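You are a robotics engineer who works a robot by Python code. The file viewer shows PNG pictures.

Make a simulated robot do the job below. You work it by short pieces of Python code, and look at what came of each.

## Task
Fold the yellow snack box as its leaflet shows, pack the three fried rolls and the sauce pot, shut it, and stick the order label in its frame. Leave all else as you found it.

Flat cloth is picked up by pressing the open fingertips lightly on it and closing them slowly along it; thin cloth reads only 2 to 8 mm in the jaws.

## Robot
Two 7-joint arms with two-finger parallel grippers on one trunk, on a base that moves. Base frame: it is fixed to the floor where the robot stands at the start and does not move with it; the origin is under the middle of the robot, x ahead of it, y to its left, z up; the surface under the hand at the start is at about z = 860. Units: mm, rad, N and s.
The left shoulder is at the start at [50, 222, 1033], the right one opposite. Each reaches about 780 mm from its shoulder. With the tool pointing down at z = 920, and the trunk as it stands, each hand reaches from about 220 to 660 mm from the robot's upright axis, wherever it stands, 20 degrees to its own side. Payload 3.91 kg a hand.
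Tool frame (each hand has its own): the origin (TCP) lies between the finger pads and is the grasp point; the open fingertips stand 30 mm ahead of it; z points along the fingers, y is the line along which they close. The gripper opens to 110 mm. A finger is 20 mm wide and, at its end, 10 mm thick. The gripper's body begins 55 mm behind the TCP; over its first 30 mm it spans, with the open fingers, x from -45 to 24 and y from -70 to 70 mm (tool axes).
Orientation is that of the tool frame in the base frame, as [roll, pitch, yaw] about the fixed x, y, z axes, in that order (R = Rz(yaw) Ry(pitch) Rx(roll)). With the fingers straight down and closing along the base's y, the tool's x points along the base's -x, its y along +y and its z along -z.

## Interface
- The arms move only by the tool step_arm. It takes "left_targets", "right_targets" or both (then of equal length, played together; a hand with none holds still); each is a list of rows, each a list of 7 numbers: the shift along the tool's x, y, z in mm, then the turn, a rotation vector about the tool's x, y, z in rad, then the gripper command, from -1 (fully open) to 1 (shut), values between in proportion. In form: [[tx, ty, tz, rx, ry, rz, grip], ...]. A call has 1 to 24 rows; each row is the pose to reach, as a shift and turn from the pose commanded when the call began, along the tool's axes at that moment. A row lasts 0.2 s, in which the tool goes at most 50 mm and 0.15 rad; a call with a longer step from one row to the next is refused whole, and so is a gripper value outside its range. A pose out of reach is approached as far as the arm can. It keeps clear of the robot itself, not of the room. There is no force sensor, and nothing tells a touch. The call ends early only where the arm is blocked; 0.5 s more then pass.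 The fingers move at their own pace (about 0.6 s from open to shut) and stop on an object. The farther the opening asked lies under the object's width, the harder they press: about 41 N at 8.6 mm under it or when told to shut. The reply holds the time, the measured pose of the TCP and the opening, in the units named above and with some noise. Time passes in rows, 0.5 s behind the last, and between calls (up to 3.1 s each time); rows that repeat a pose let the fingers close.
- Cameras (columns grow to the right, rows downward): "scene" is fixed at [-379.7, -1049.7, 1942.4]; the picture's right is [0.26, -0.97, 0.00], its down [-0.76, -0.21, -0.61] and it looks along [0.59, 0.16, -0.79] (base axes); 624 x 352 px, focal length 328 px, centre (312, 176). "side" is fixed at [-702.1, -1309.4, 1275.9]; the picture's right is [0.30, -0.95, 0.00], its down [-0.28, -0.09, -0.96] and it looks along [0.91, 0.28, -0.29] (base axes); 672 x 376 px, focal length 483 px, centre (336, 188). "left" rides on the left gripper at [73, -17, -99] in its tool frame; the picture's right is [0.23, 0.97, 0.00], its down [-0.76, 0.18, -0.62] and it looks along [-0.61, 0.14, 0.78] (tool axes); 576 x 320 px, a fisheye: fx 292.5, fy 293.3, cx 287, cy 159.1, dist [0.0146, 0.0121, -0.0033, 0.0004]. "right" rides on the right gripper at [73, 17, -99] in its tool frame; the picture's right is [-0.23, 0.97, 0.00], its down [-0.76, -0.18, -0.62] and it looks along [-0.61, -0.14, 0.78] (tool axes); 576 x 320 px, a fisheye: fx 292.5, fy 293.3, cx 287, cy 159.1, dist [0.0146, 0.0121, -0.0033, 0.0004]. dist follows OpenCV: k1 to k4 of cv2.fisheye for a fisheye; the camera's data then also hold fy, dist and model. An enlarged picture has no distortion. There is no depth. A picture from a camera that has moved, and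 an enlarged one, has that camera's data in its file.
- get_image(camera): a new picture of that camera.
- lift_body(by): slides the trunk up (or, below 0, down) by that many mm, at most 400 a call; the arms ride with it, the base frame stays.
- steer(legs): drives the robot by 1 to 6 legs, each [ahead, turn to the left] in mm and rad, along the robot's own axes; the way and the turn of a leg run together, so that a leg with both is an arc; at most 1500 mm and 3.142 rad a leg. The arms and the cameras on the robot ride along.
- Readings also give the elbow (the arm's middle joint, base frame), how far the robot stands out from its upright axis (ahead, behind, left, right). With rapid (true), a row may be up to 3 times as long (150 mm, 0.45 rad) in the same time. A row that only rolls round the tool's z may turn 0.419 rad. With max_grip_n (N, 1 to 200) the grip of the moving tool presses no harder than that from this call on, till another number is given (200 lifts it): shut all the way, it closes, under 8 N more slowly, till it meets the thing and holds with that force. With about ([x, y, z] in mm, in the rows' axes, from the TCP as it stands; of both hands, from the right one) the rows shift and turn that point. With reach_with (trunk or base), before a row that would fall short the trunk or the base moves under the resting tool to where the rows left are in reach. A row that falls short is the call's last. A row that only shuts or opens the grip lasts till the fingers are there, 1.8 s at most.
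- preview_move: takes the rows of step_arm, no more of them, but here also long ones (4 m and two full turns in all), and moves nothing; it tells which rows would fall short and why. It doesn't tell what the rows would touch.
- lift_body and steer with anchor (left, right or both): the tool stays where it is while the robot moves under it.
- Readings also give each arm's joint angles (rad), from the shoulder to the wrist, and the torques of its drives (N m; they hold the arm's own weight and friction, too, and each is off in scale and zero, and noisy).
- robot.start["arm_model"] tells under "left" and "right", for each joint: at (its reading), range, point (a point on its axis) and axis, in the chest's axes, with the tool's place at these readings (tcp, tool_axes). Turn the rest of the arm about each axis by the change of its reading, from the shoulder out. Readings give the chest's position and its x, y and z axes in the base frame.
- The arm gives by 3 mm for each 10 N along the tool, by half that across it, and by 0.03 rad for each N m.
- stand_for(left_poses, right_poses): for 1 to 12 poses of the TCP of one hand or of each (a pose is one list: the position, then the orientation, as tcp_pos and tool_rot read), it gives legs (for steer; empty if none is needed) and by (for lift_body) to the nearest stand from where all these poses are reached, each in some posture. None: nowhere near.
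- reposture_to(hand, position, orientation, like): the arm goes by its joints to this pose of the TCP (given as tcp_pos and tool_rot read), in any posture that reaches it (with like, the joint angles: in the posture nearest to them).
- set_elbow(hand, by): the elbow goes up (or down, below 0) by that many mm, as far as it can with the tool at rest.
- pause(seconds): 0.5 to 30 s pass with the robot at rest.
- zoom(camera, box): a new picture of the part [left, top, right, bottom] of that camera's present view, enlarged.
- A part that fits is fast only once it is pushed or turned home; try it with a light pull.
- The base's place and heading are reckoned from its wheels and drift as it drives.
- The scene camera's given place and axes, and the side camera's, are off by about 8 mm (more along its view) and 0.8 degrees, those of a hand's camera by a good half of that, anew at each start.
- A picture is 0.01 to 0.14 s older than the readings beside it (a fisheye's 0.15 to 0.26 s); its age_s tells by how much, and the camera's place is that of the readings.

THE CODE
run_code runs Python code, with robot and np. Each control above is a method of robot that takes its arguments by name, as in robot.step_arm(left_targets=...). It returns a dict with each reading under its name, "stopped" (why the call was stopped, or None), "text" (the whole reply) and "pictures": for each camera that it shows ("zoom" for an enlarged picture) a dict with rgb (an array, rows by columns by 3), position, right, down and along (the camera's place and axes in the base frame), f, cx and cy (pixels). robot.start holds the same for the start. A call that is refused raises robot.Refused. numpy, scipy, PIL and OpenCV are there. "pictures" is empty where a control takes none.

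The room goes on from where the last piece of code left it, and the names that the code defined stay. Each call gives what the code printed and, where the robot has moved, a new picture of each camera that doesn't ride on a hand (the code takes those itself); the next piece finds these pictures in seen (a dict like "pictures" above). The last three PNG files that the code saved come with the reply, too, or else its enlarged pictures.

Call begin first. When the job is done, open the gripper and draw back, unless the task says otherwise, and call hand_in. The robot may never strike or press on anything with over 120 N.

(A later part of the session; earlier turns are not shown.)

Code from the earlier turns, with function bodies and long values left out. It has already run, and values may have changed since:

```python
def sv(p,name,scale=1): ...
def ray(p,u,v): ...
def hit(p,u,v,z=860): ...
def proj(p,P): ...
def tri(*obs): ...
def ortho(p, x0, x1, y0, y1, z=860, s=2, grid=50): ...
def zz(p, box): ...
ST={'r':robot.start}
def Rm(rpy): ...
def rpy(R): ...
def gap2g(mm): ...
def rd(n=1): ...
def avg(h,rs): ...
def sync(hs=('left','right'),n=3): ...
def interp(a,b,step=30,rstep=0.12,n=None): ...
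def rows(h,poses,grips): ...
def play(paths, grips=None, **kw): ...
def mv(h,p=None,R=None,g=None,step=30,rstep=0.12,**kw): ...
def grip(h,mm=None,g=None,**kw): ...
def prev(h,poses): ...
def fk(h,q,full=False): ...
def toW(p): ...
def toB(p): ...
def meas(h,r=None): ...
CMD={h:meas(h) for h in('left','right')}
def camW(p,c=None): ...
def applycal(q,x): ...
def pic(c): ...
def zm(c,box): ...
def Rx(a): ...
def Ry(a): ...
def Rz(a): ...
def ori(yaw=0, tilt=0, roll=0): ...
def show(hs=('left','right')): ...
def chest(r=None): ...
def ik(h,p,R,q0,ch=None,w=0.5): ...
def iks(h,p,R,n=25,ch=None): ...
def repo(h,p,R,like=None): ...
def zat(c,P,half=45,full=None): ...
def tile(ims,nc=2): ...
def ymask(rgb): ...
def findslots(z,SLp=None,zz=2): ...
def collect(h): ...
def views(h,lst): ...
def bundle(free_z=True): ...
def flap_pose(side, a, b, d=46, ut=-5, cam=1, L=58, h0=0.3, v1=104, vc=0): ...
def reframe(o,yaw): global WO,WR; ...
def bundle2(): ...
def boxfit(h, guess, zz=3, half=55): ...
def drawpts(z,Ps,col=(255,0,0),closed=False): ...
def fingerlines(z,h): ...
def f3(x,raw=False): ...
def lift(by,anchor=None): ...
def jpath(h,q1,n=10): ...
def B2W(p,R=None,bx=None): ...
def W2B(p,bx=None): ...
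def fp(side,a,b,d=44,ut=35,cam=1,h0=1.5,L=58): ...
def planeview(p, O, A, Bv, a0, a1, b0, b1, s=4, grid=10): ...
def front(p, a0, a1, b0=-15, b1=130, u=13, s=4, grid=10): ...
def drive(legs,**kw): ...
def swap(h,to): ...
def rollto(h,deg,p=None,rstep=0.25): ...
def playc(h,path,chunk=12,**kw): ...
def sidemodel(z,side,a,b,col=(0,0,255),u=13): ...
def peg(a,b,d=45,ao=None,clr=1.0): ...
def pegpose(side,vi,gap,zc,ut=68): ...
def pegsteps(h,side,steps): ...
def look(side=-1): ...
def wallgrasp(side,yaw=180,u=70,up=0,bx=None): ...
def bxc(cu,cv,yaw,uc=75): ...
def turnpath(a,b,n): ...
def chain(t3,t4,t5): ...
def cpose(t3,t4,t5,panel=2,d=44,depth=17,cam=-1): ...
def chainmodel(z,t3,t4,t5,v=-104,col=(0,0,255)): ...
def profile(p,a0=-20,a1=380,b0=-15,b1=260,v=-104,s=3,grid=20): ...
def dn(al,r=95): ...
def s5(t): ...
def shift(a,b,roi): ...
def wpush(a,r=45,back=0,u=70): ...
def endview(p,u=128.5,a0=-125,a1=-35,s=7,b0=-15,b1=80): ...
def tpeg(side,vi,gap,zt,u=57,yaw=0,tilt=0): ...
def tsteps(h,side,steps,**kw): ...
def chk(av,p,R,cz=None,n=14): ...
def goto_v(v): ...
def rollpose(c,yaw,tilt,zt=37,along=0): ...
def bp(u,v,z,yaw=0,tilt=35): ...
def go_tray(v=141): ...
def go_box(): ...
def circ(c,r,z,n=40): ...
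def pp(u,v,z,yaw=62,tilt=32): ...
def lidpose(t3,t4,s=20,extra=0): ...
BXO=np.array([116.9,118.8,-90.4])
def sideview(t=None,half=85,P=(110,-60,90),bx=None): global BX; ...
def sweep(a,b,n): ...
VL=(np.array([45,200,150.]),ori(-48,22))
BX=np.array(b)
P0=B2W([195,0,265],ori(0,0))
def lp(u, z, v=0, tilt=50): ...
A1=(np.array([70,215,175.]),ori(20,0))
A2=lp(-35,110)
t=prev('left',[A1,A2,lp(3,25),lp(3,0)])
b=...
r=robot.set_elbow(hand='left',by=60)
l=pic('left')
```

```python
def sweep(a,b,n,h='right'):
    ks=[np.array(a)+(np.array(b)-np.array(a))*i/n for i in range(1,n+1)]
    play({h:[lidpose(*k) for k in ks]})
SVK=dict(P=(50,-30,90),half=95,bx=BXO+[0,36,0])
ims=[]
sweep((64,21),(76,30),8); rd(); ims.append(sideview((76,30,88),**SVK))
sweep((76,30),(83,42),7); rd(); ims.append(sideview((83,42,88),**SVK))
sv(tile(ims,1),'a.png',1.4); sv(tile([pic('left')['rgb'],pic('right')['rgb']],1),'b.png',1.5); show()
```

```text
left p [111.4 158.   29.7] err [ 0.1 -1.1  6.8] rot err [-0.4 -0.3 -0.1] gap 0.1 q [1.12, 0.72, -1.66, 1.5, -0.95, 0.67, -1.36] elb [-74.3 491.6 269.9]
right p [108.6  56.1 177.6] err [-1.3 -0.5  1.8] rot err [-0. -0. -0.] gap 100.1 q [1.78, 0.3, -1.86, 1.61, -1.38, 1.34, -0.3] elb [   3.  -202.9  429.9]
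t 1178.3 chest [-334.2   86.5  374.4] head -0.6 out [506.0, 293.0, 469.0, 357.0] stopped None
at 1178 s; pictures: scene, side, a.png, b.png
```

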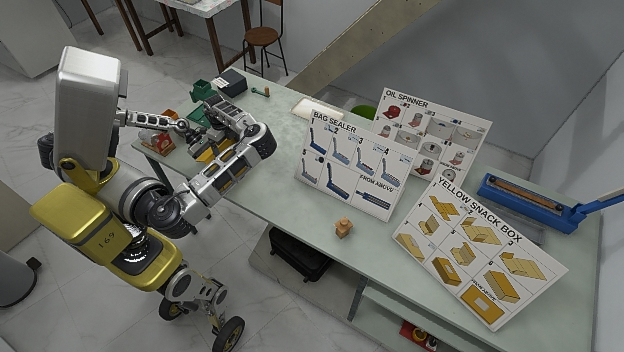

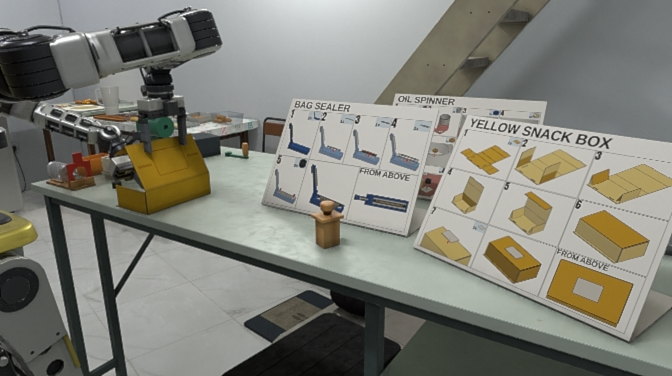

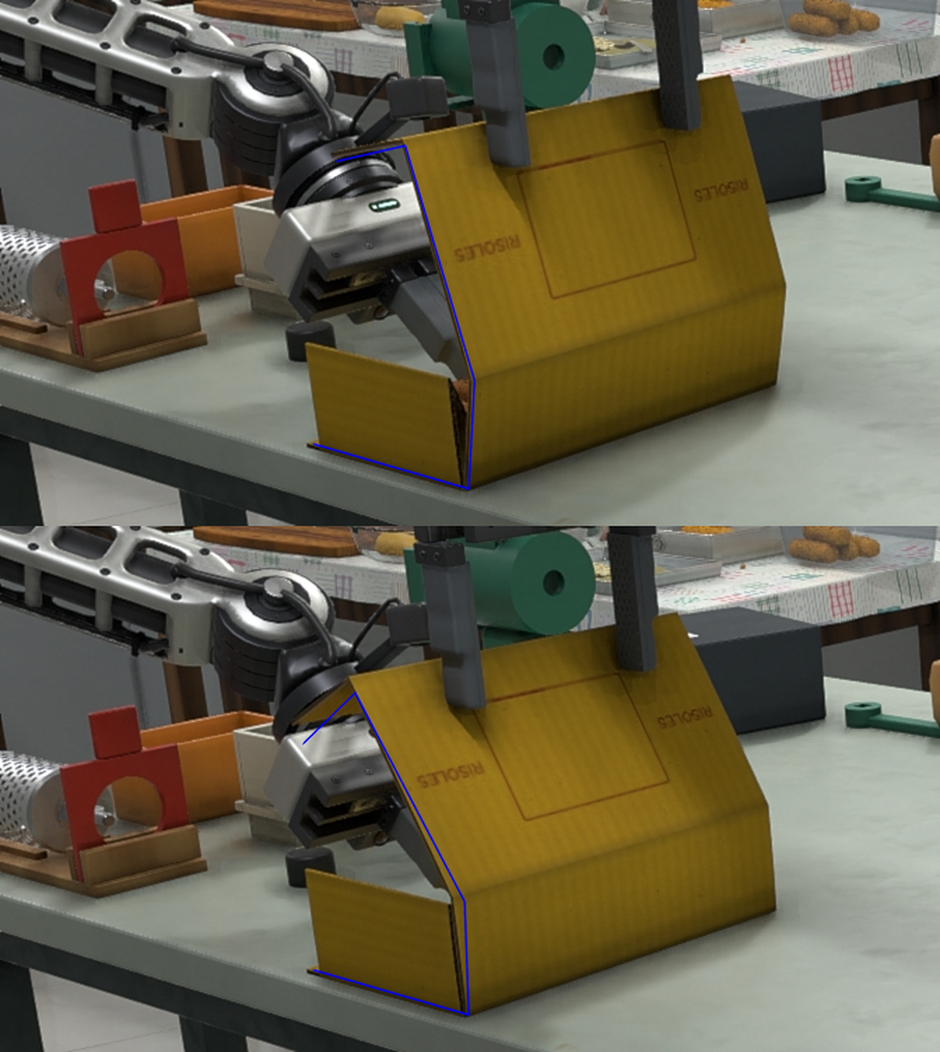

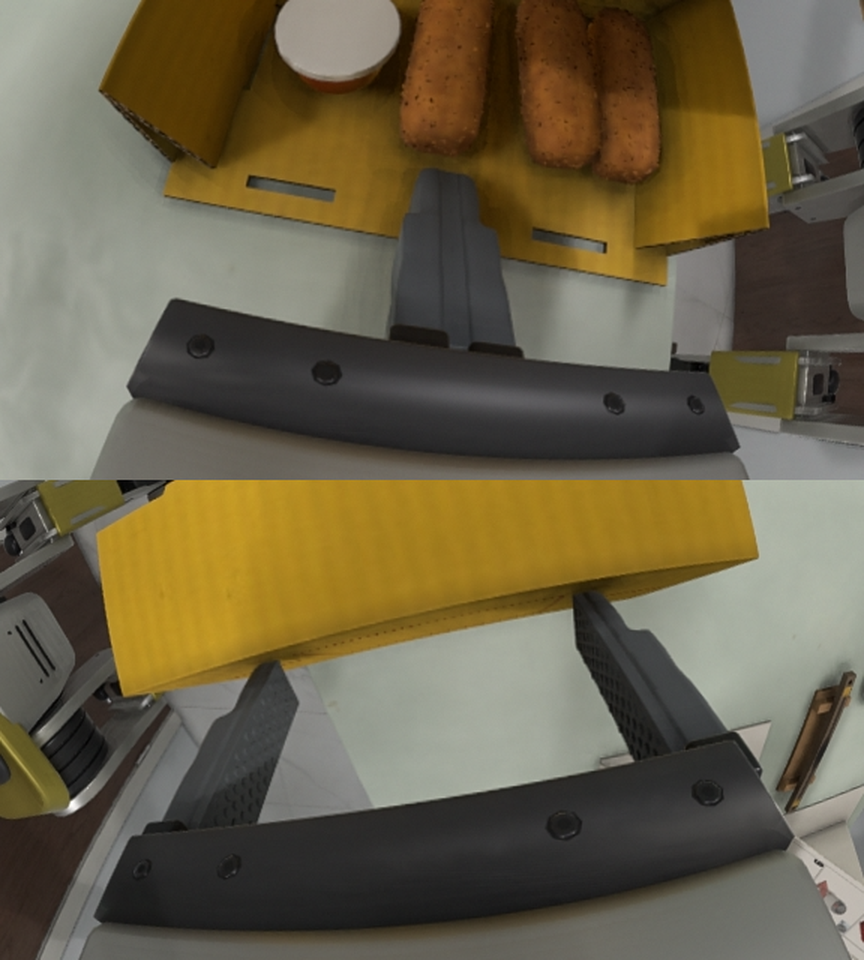

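```python
ims=[]
sweep((83,42),(88,52),6); rd(); ims.append(sideview((88,50,88),**SVK))
sweep((88,52),(89,62),5); rd(); ims.append(sideview((89,60,88),**SVK))
sv(tile(ims,1),'a.png',1.4); sv(tile([pic('left')['rgb'],pic('right')['rgb']],1),'b.png',1.5); show()
```

```text
left p [111.4 158.1  29.7] err [ 0.1 -1.   6.8] rot err [-0.4 -0.3 -0.1] gap 0.1 q [1.12, 0.72, -1.66, 1.5, -0.95, 0.67, -1.36] elb [-74.3 491.6 269.9]
right p [109.2  94.5 145. ] err [-1.2  0.9  1.7] rot err [-0. -0. -0.] gap 100.1 q [1.71, 0.18, -1.87, 1.5, -1.41, 1.3, -0.27] elb [  14.1 -167.9  406.1]
t 1182.3 chest [-334.4   86.5  374.4] head -0.6 out [507.0, 293.0, 469.0, 320.0] stopped None
at 1182 s; pictures: scene, side, a.png, b.png
```

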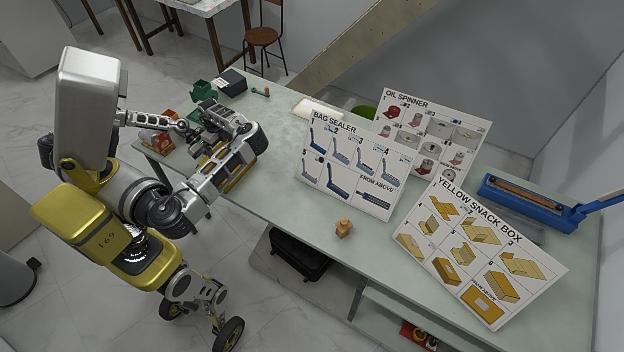

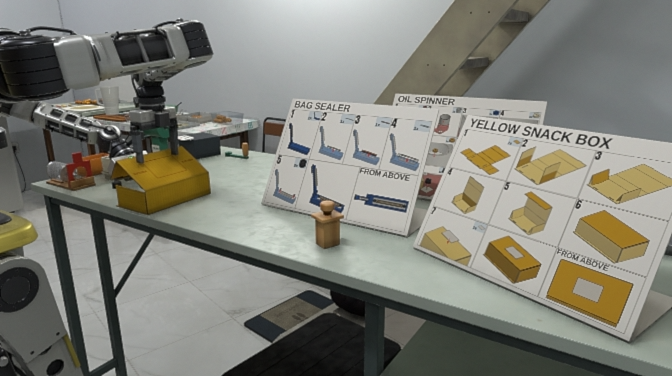

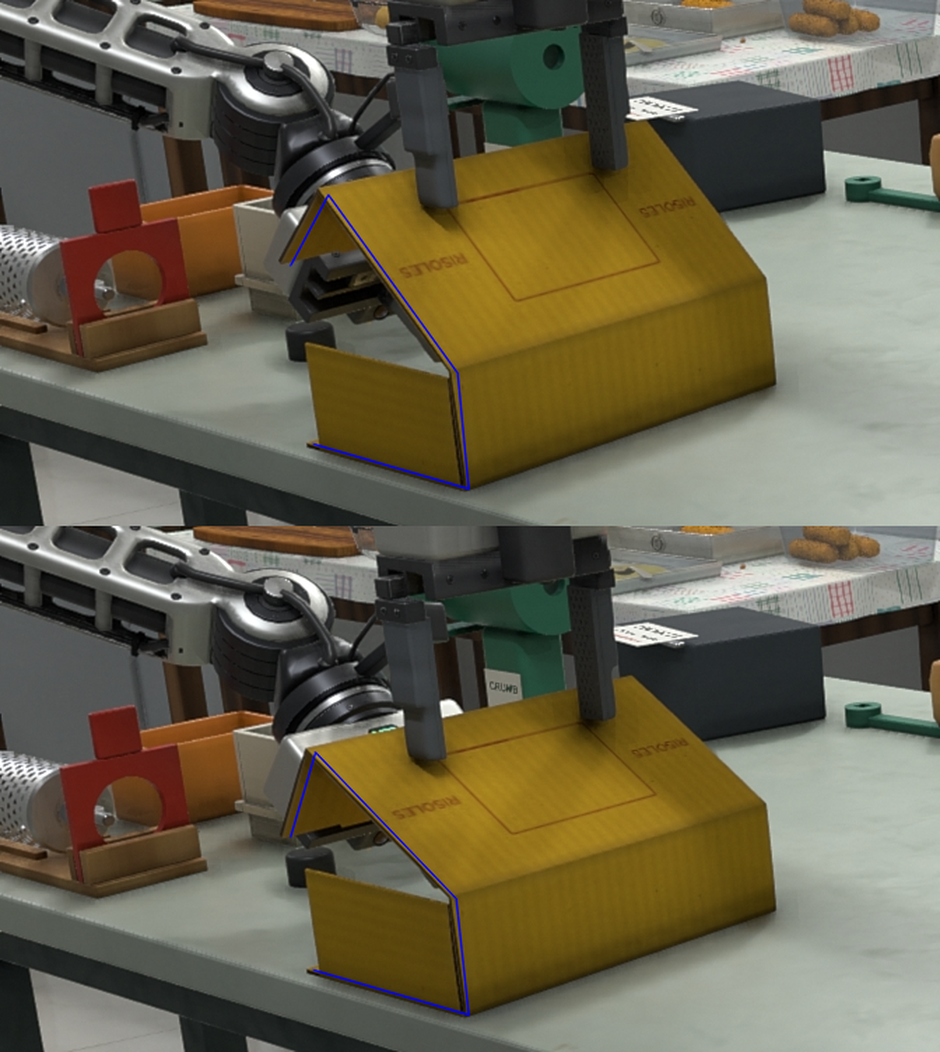

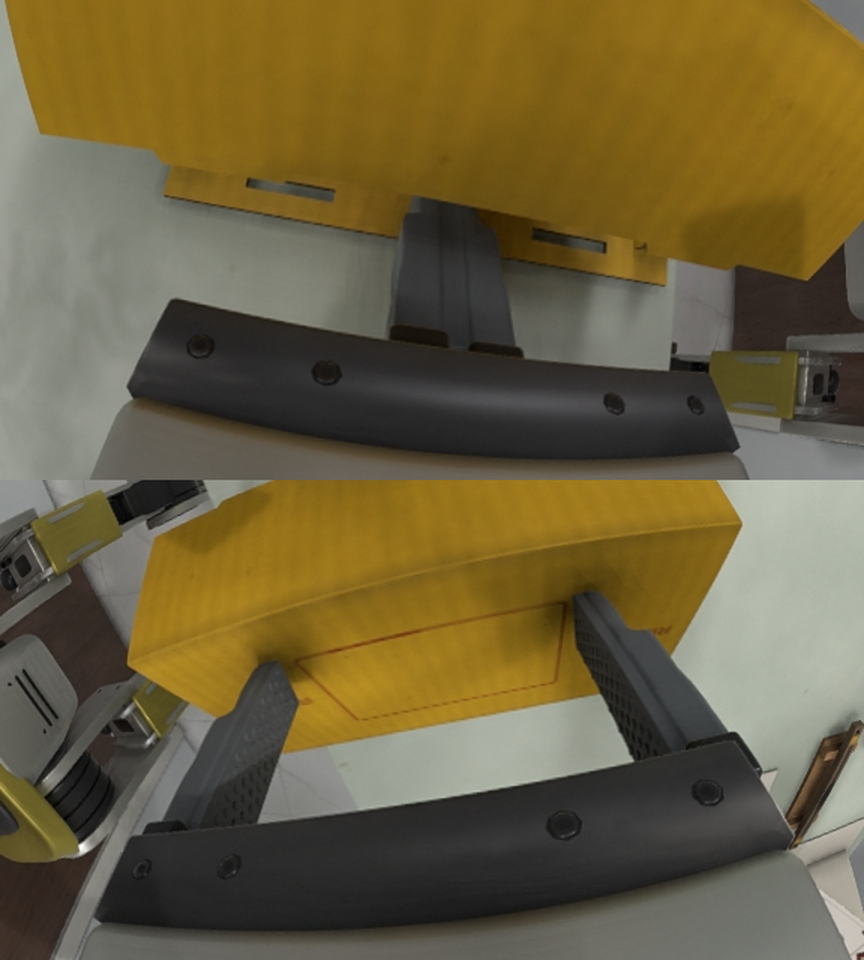

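```python
mv('left',*lp(5,6),step=3); mv('left',*lp(-48,18),step=12); grip('left',100,max_grip_n=30); rd()
sweep((89,62),(90,74),7); rd(); ims=[sideview((90.5,72,88),**SVK)]
sweep((90,74),(90,83),6); rd(); ims.append(sideview((90.5,82,88),**SVK))
sv(tile(ims,1),'a.png',1.4); sv(tile([pic('left')['rgb'],pic('right')['rgb']],1),'b.png',1.5); show()
```

```text
left p [109.8 212.4  49.1] err [-2.2 -0.6  4.2] rot err [-0.  -0.1  0.1] gap 99.8 q [1.13, 0.85, -1.64, 1.52, -0.89, 0.76, -1.45] elb [-93.5 520.6 291.6]
right p [109.2 107.9 111.5] err [-1.3  0.8  4.3] rot err [-0.  -0.  -0.1] gap 100.1 q [1.62, 0.12, -1.91, 1.43, -1.47, 1.25, -0.26] elb [  16.9 -151.1  390.6]
t 1190.3 chest [-333.4   87.8  382.5] head -0.6 out [509.0, 293.0, 497.0, 303.0] stopped None
at 1190 s; pictures: scene, side, a.png, b.png
```

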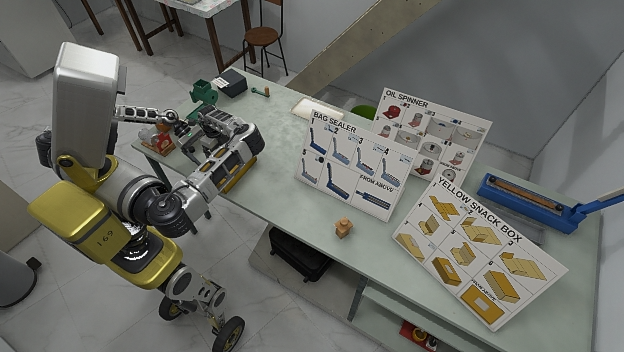

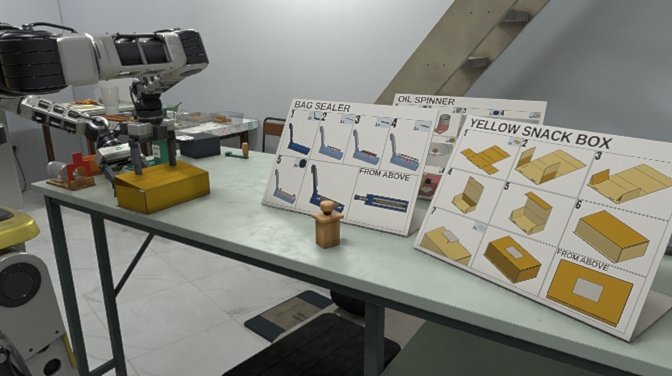

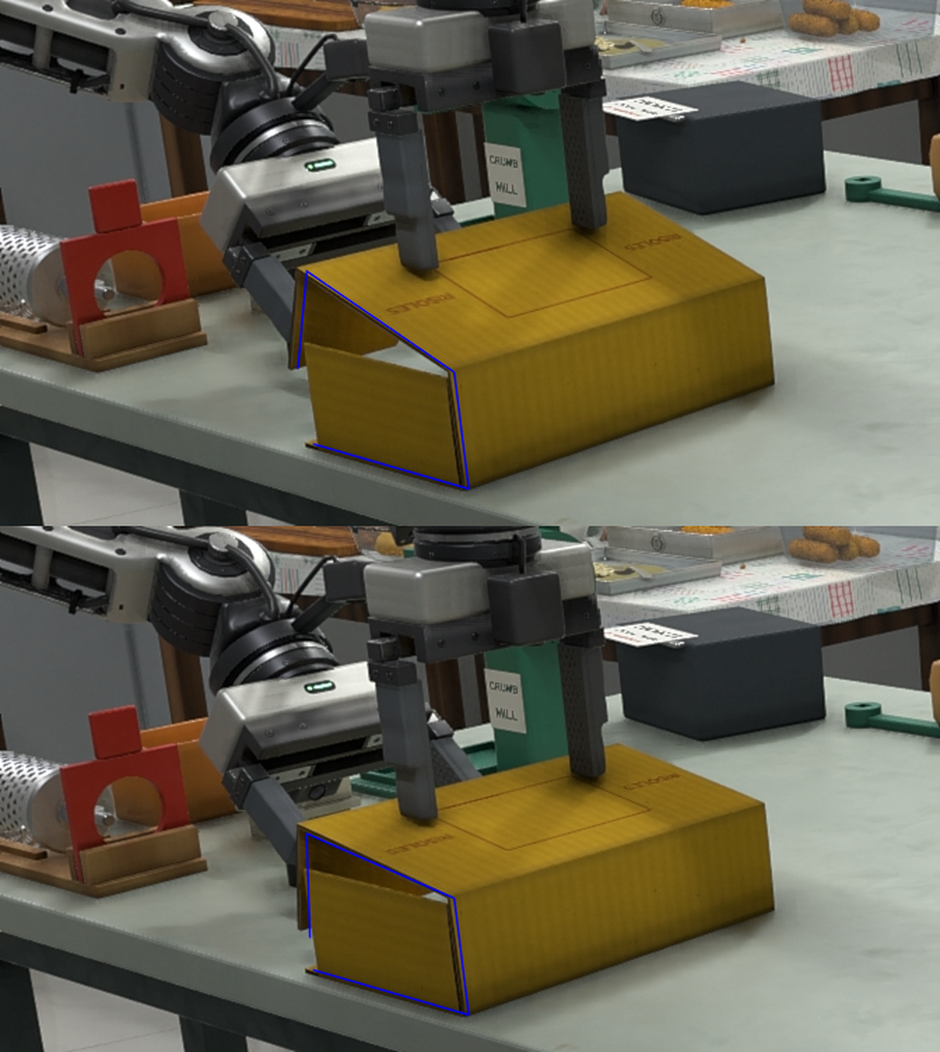

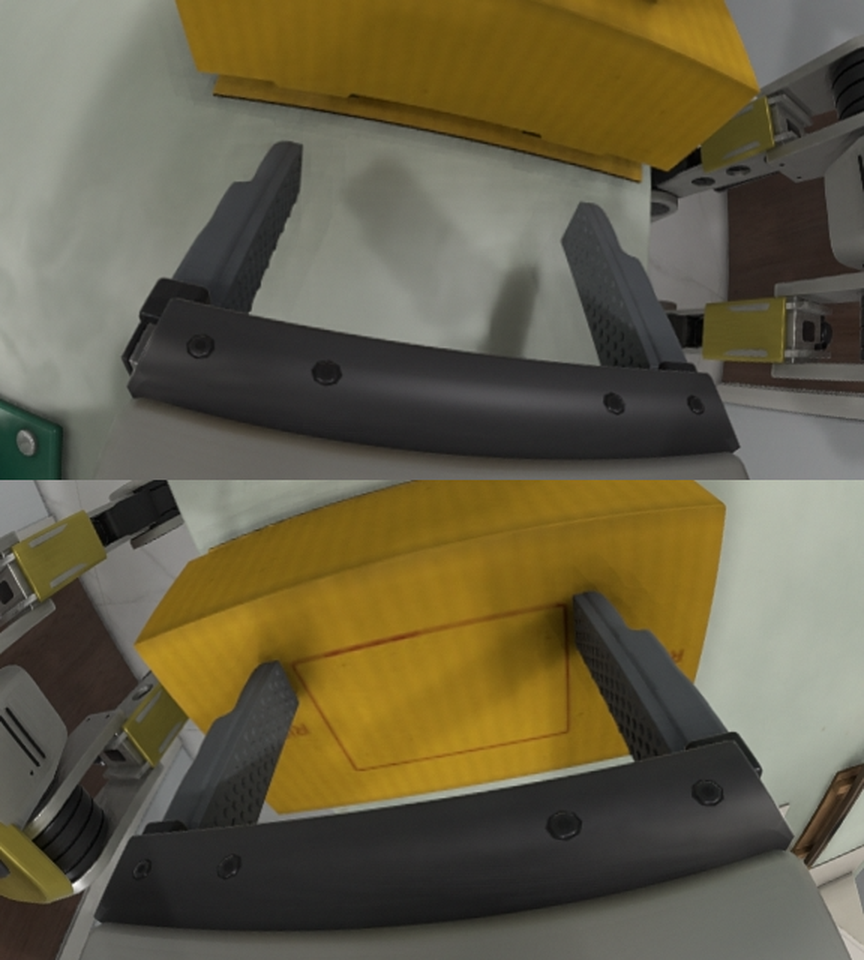

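```python
p=CMD['right'][0].copy()
mv('right',p+[0,1,-10],step=2.5); rd(); show(('right',)); print(W2B(meas('right')[0]))
def views(tag=''):
    l=pic('left'); a=zat('left',B2W([8,55,8]),50,l)['rgb']; b=zat('left',B2W([8,-55,8]),50,l)['rgb']
    sv(np.vstack([a,b]) if a.shape==b.shape else tile([a,b],1),'a.png',1.3)
    sv(sideview(None,P=(25,-104,35),half=45,bx=BXO+[0,38,0]),'b.png',1.5)
    return l
l=views()
```

```text
right p [109.9 110.  100.9] err [-0.6  1.9  3.7] rot err [ 0.1 -0.  -0.1] gap 100.1 q [1.6, 0.11, -1.92, 1.42, -1.48, 1.23, -0.26] elb [  14.2 -147.2  385. ]
t 1192.1 chest [-333.4   87.9  382.5] head -0.6 out [509.0, 293.0, 497.0, 301.0] stopped None
[ 38.6  -0.7 100.9]
at 1192 s; pictures: scene, side, a.png, b.png
```

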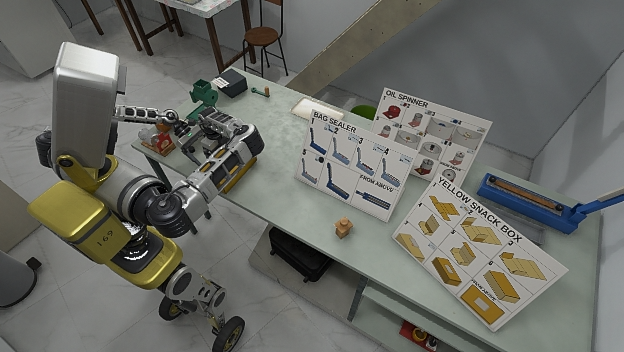

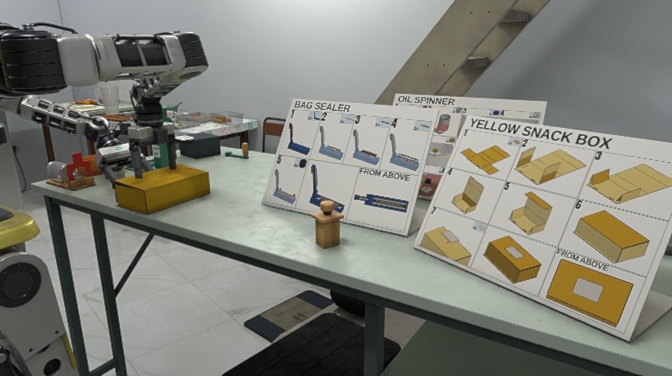

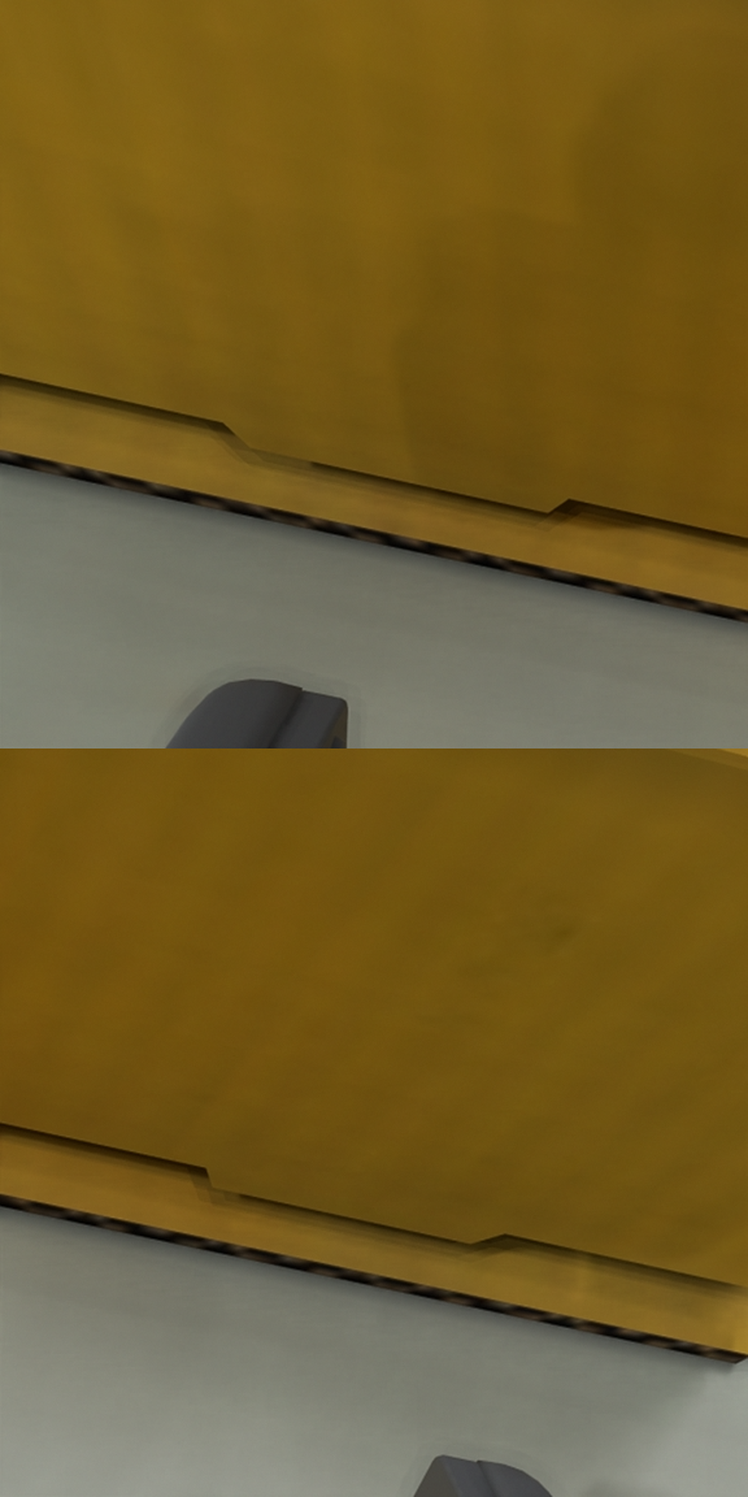

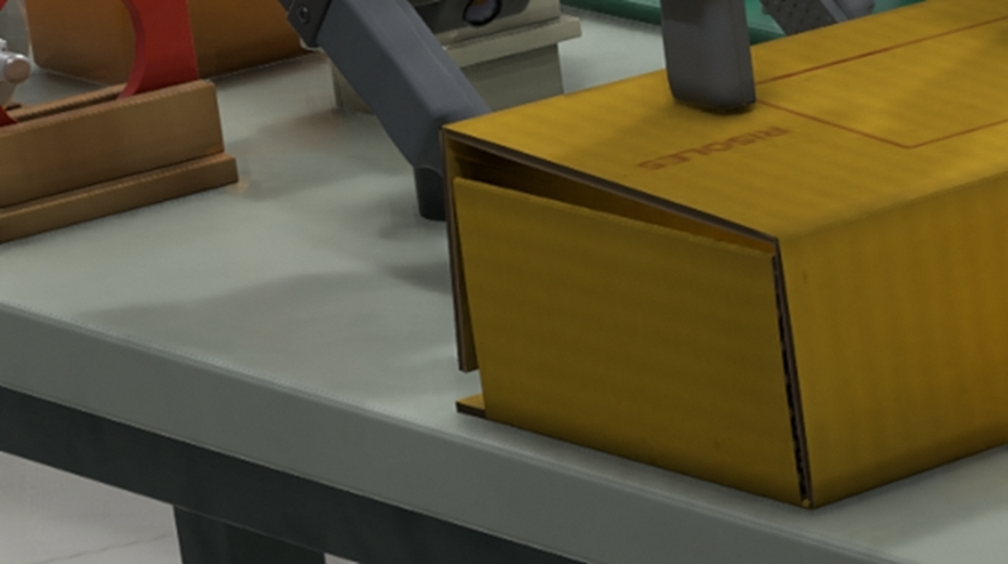

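```python
p=CMD['right'][0].copy()
mv('right',p+[0,0,-6],step=2); rd(); show(('right',)); print(W2B(meas('right')[0]))
l=views()
zl=zat('left',B2W([8,0,8]),150,l)
sv(ortho(zl,-5,225,130,170,3,5,10),'c.png')
```

```text
right p [110.5 108.7  98.1] err [-0.1  0.6  6.9] rot err [ 0.1 -0.   0. ] gap 100.1 q [1.59, 0.11, -1.93, 1.42, -1.49, 1.22, -0.26] elb [  13.2 -146.3  383.1]
t 1193.4 chest [-333.5   87.9  382.5] head -0.6 out [509.0, 293.0, 497.0, 301.0] stopped None
[39.9 -0.1 98.1]
at 1193 s; pictures: scene, side, a.png, b.png, c.png
```

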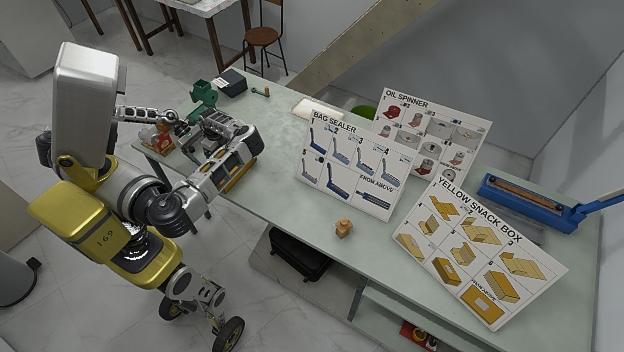

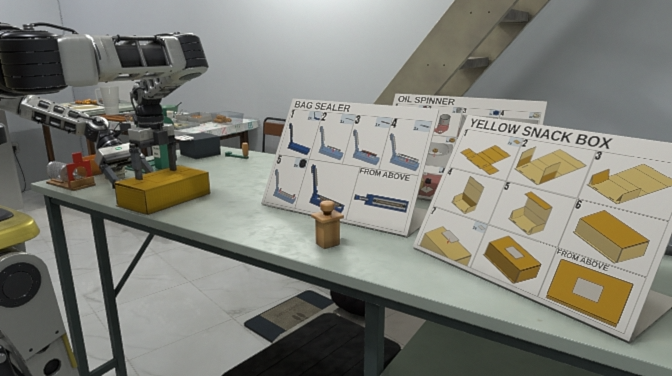

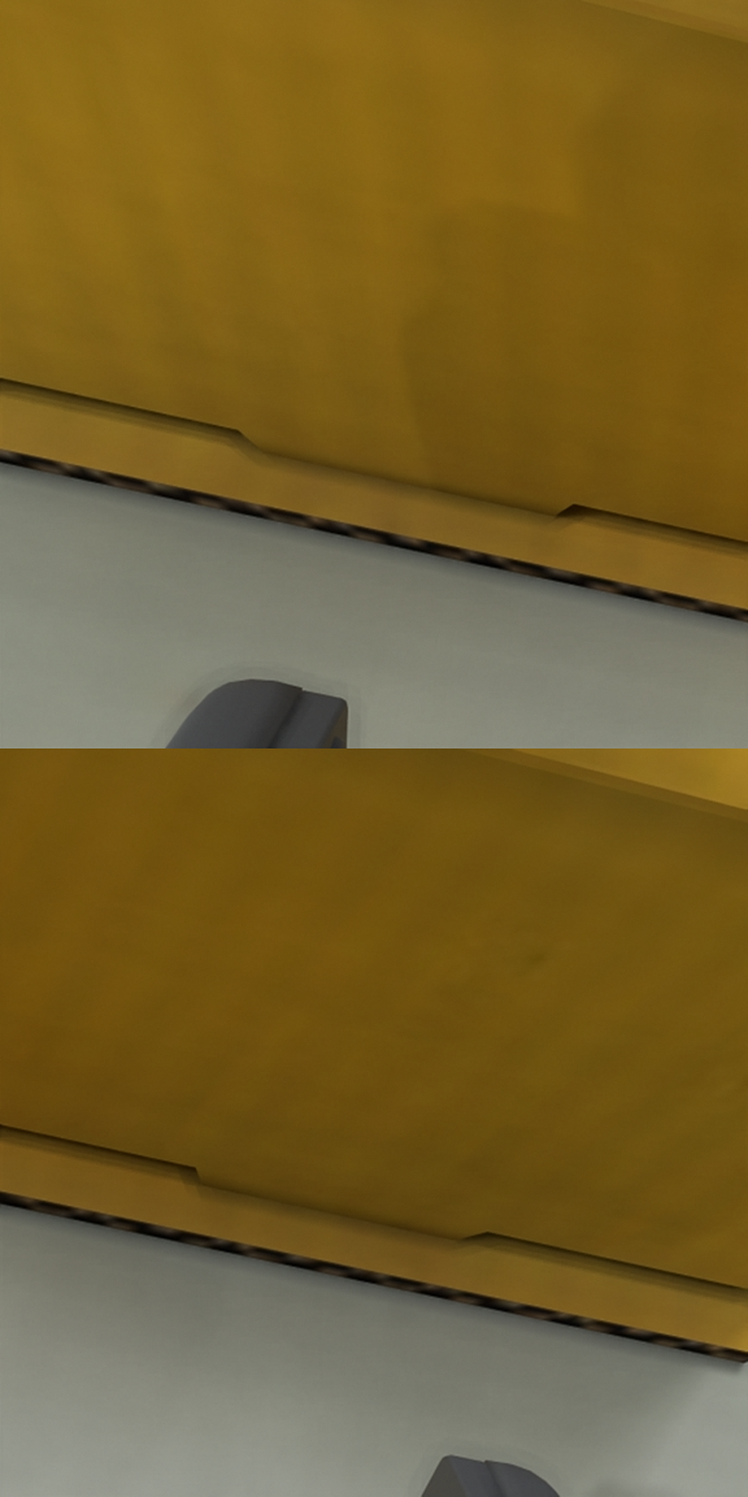

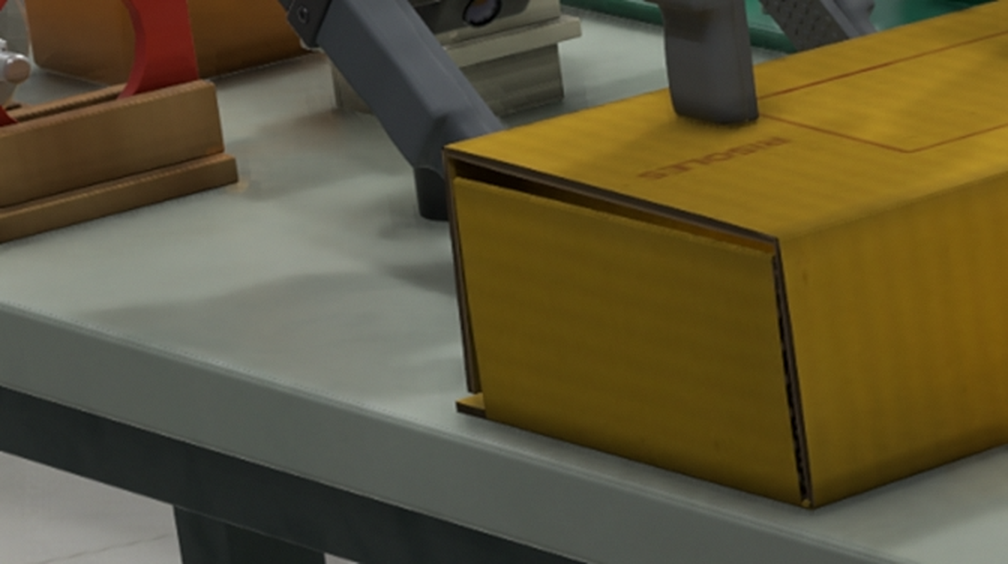

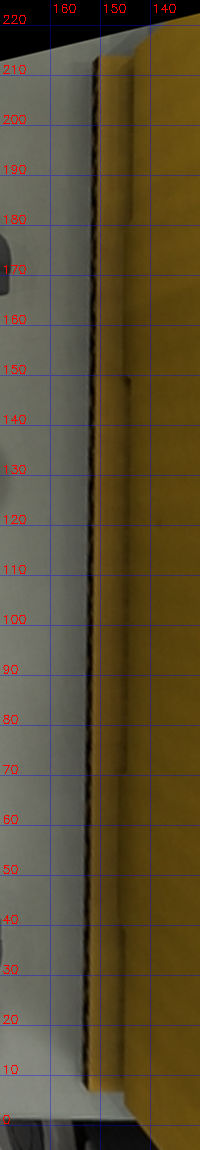

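```python
BX=np.array([110.5,151.3,-90.6])
mv('left',*lp(-16,6,v=1.5),step=8); rd()
def lead():
    p,R=meas('left'); return W2B(p+R@np.array([10,0,30.]))
for u in (-9,-6,-3.5):
    mv('left',*lp(u,6,v=1.5),step=1.5); rd(); print(u,'lead',lead(),'right',W2B(meas('right')[0]))
l=views()
```

```text
-9 lead [ 2.9  0.6 22.6] right [42.7  0.3 98.1]
-6 lead [ 6.1 -0.6 22.2] right [42.8  0.2 98. ]
-3.5 lead [ 6.5  0.7 21.5] right [42.8  0.2 98. ]
at 1200 s; pictures: scene, side, a.png, b.png
```

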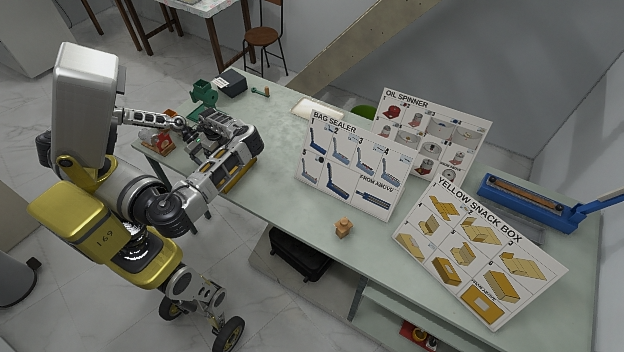

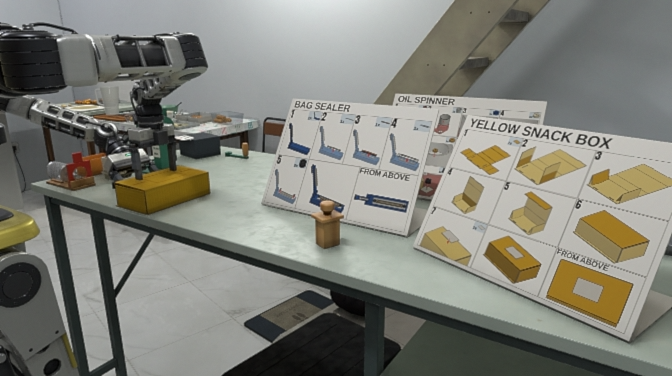

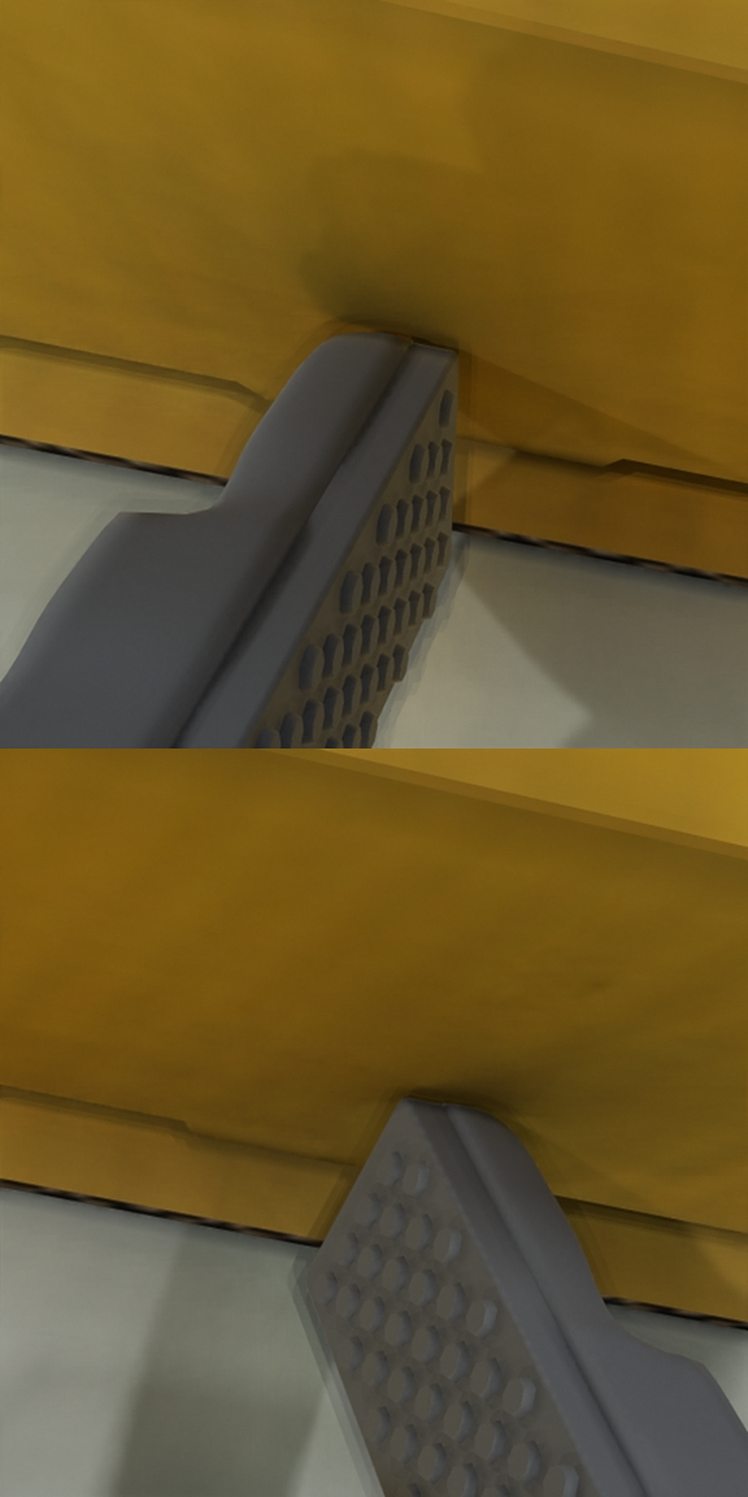

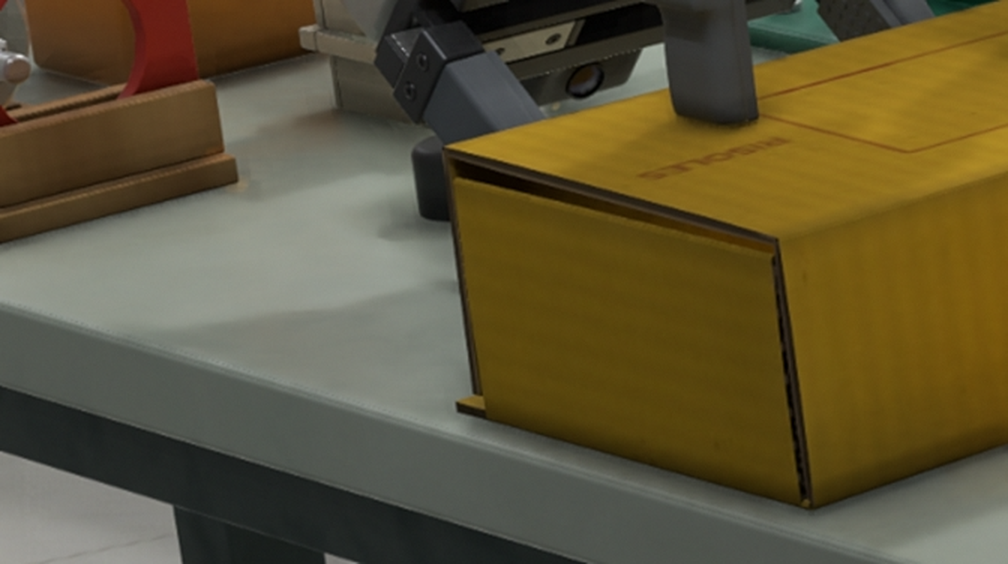

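```python
for u in (-1.5,0.5,2.5):
    mv('left',*lp(u,6,v=1.5),step=1); rd(); ld=lead(); zr=W2B(meas('right')[0]); print(u,'lead',ld,'right',zr)
    if zr[2]<96.5 or ld[0]>9.5: break
l=views()
```

```text
-1.5 lead [10.6  0.1 22.2] right [43.6 -0.6 95.7]
at 1202 s; pictures: scene, side, a.png, b.png
```

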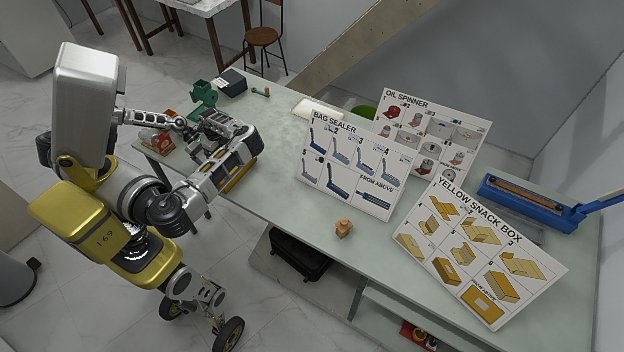

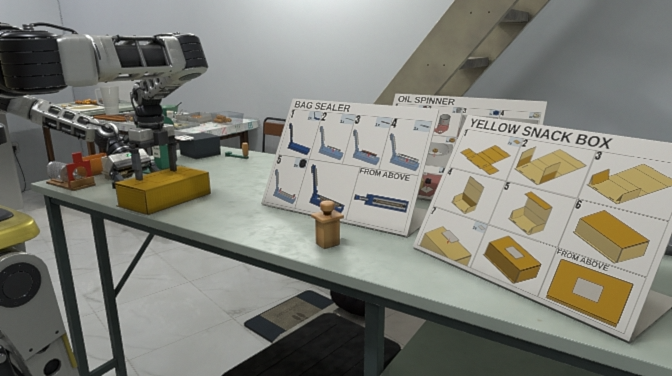

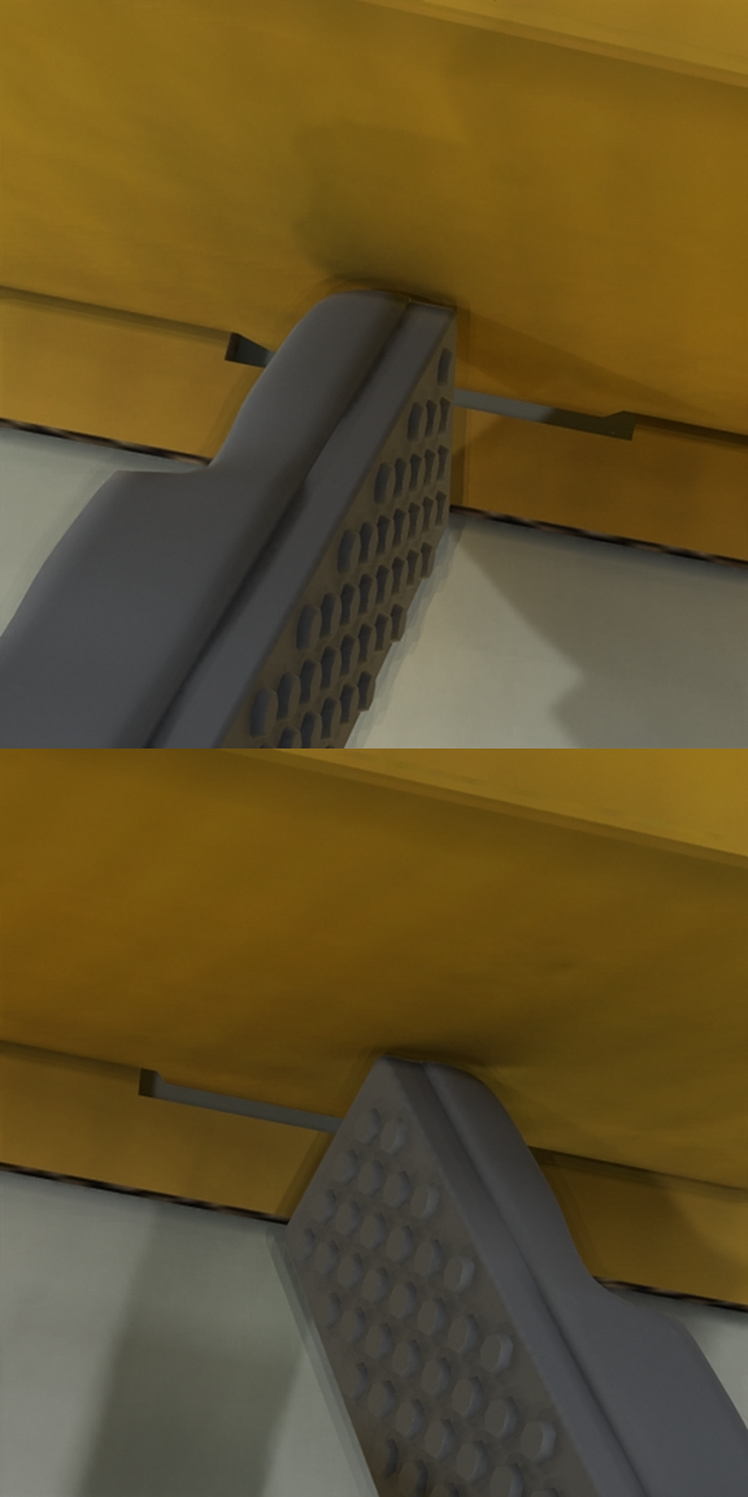

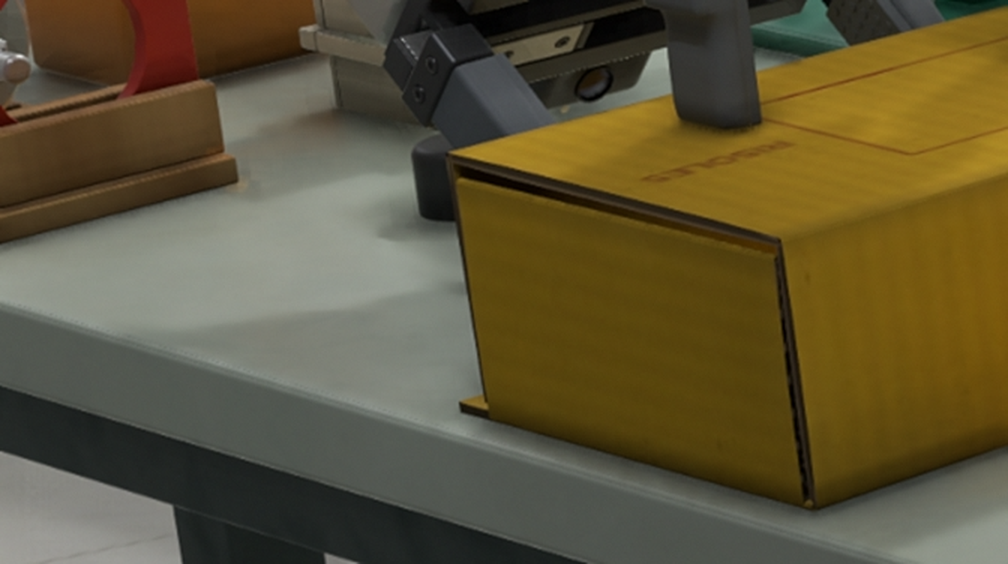

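```python
p=CMD['right'][0].copy(); print(p)
mv('right',[p[0],p[1],88],step=1.5); rd(); print(W2B(meas('right')[0]))
mv('left',*lp(-5,6,v=1.5),step=1.5); rd(); print('lead',lead(),W2B(meas('right')[0]))
for z in (85,82,79):
    mv('right',[p[0],p[1],z],step=1.5); rd(); print(z,W2B(meas('right')[0]))
mv('left',*lp(-30,12,v=1.5),step=8); rd(); show()
l=views()
```

```text
[110.6 108.1  91.2]
[43.6 -0.6 95.5]
lead [ 8.7 -0.5 21.2] [43.6 -0.6 95.5]
85 [43.6 -0.6 95.3]
82 [43.4  1.1 95. ]
79 [42.9  1.4 94.6]
left p [111.4 199.   40.5] err [-1.   1.2  1.6] rot err [ 0.2 -0.2 -0.2] gap 99.8 q [1.1, 0.8, -1.63, 1.49, -0.91, 0.74, -1.43] elb [-85.9 512.4 282.4]
right p [111.6 108.4  94.6] err [ 1.   0.3 15.6] rot err [-0.1 -0.  -0.2] gap 100.0 q [1.59, 0.1, -1.93, 1.4, -1.49, 1.23, -0.27] elb [  18.4 -145.6  379.3]
t 1209.7 chest [-334.4   87.4  383.8] head -0.6 out [511.0, 293.0, 485.0, 300.0] stopped None
at 1210 s; pictures: scene, side, a.png, b.png
```

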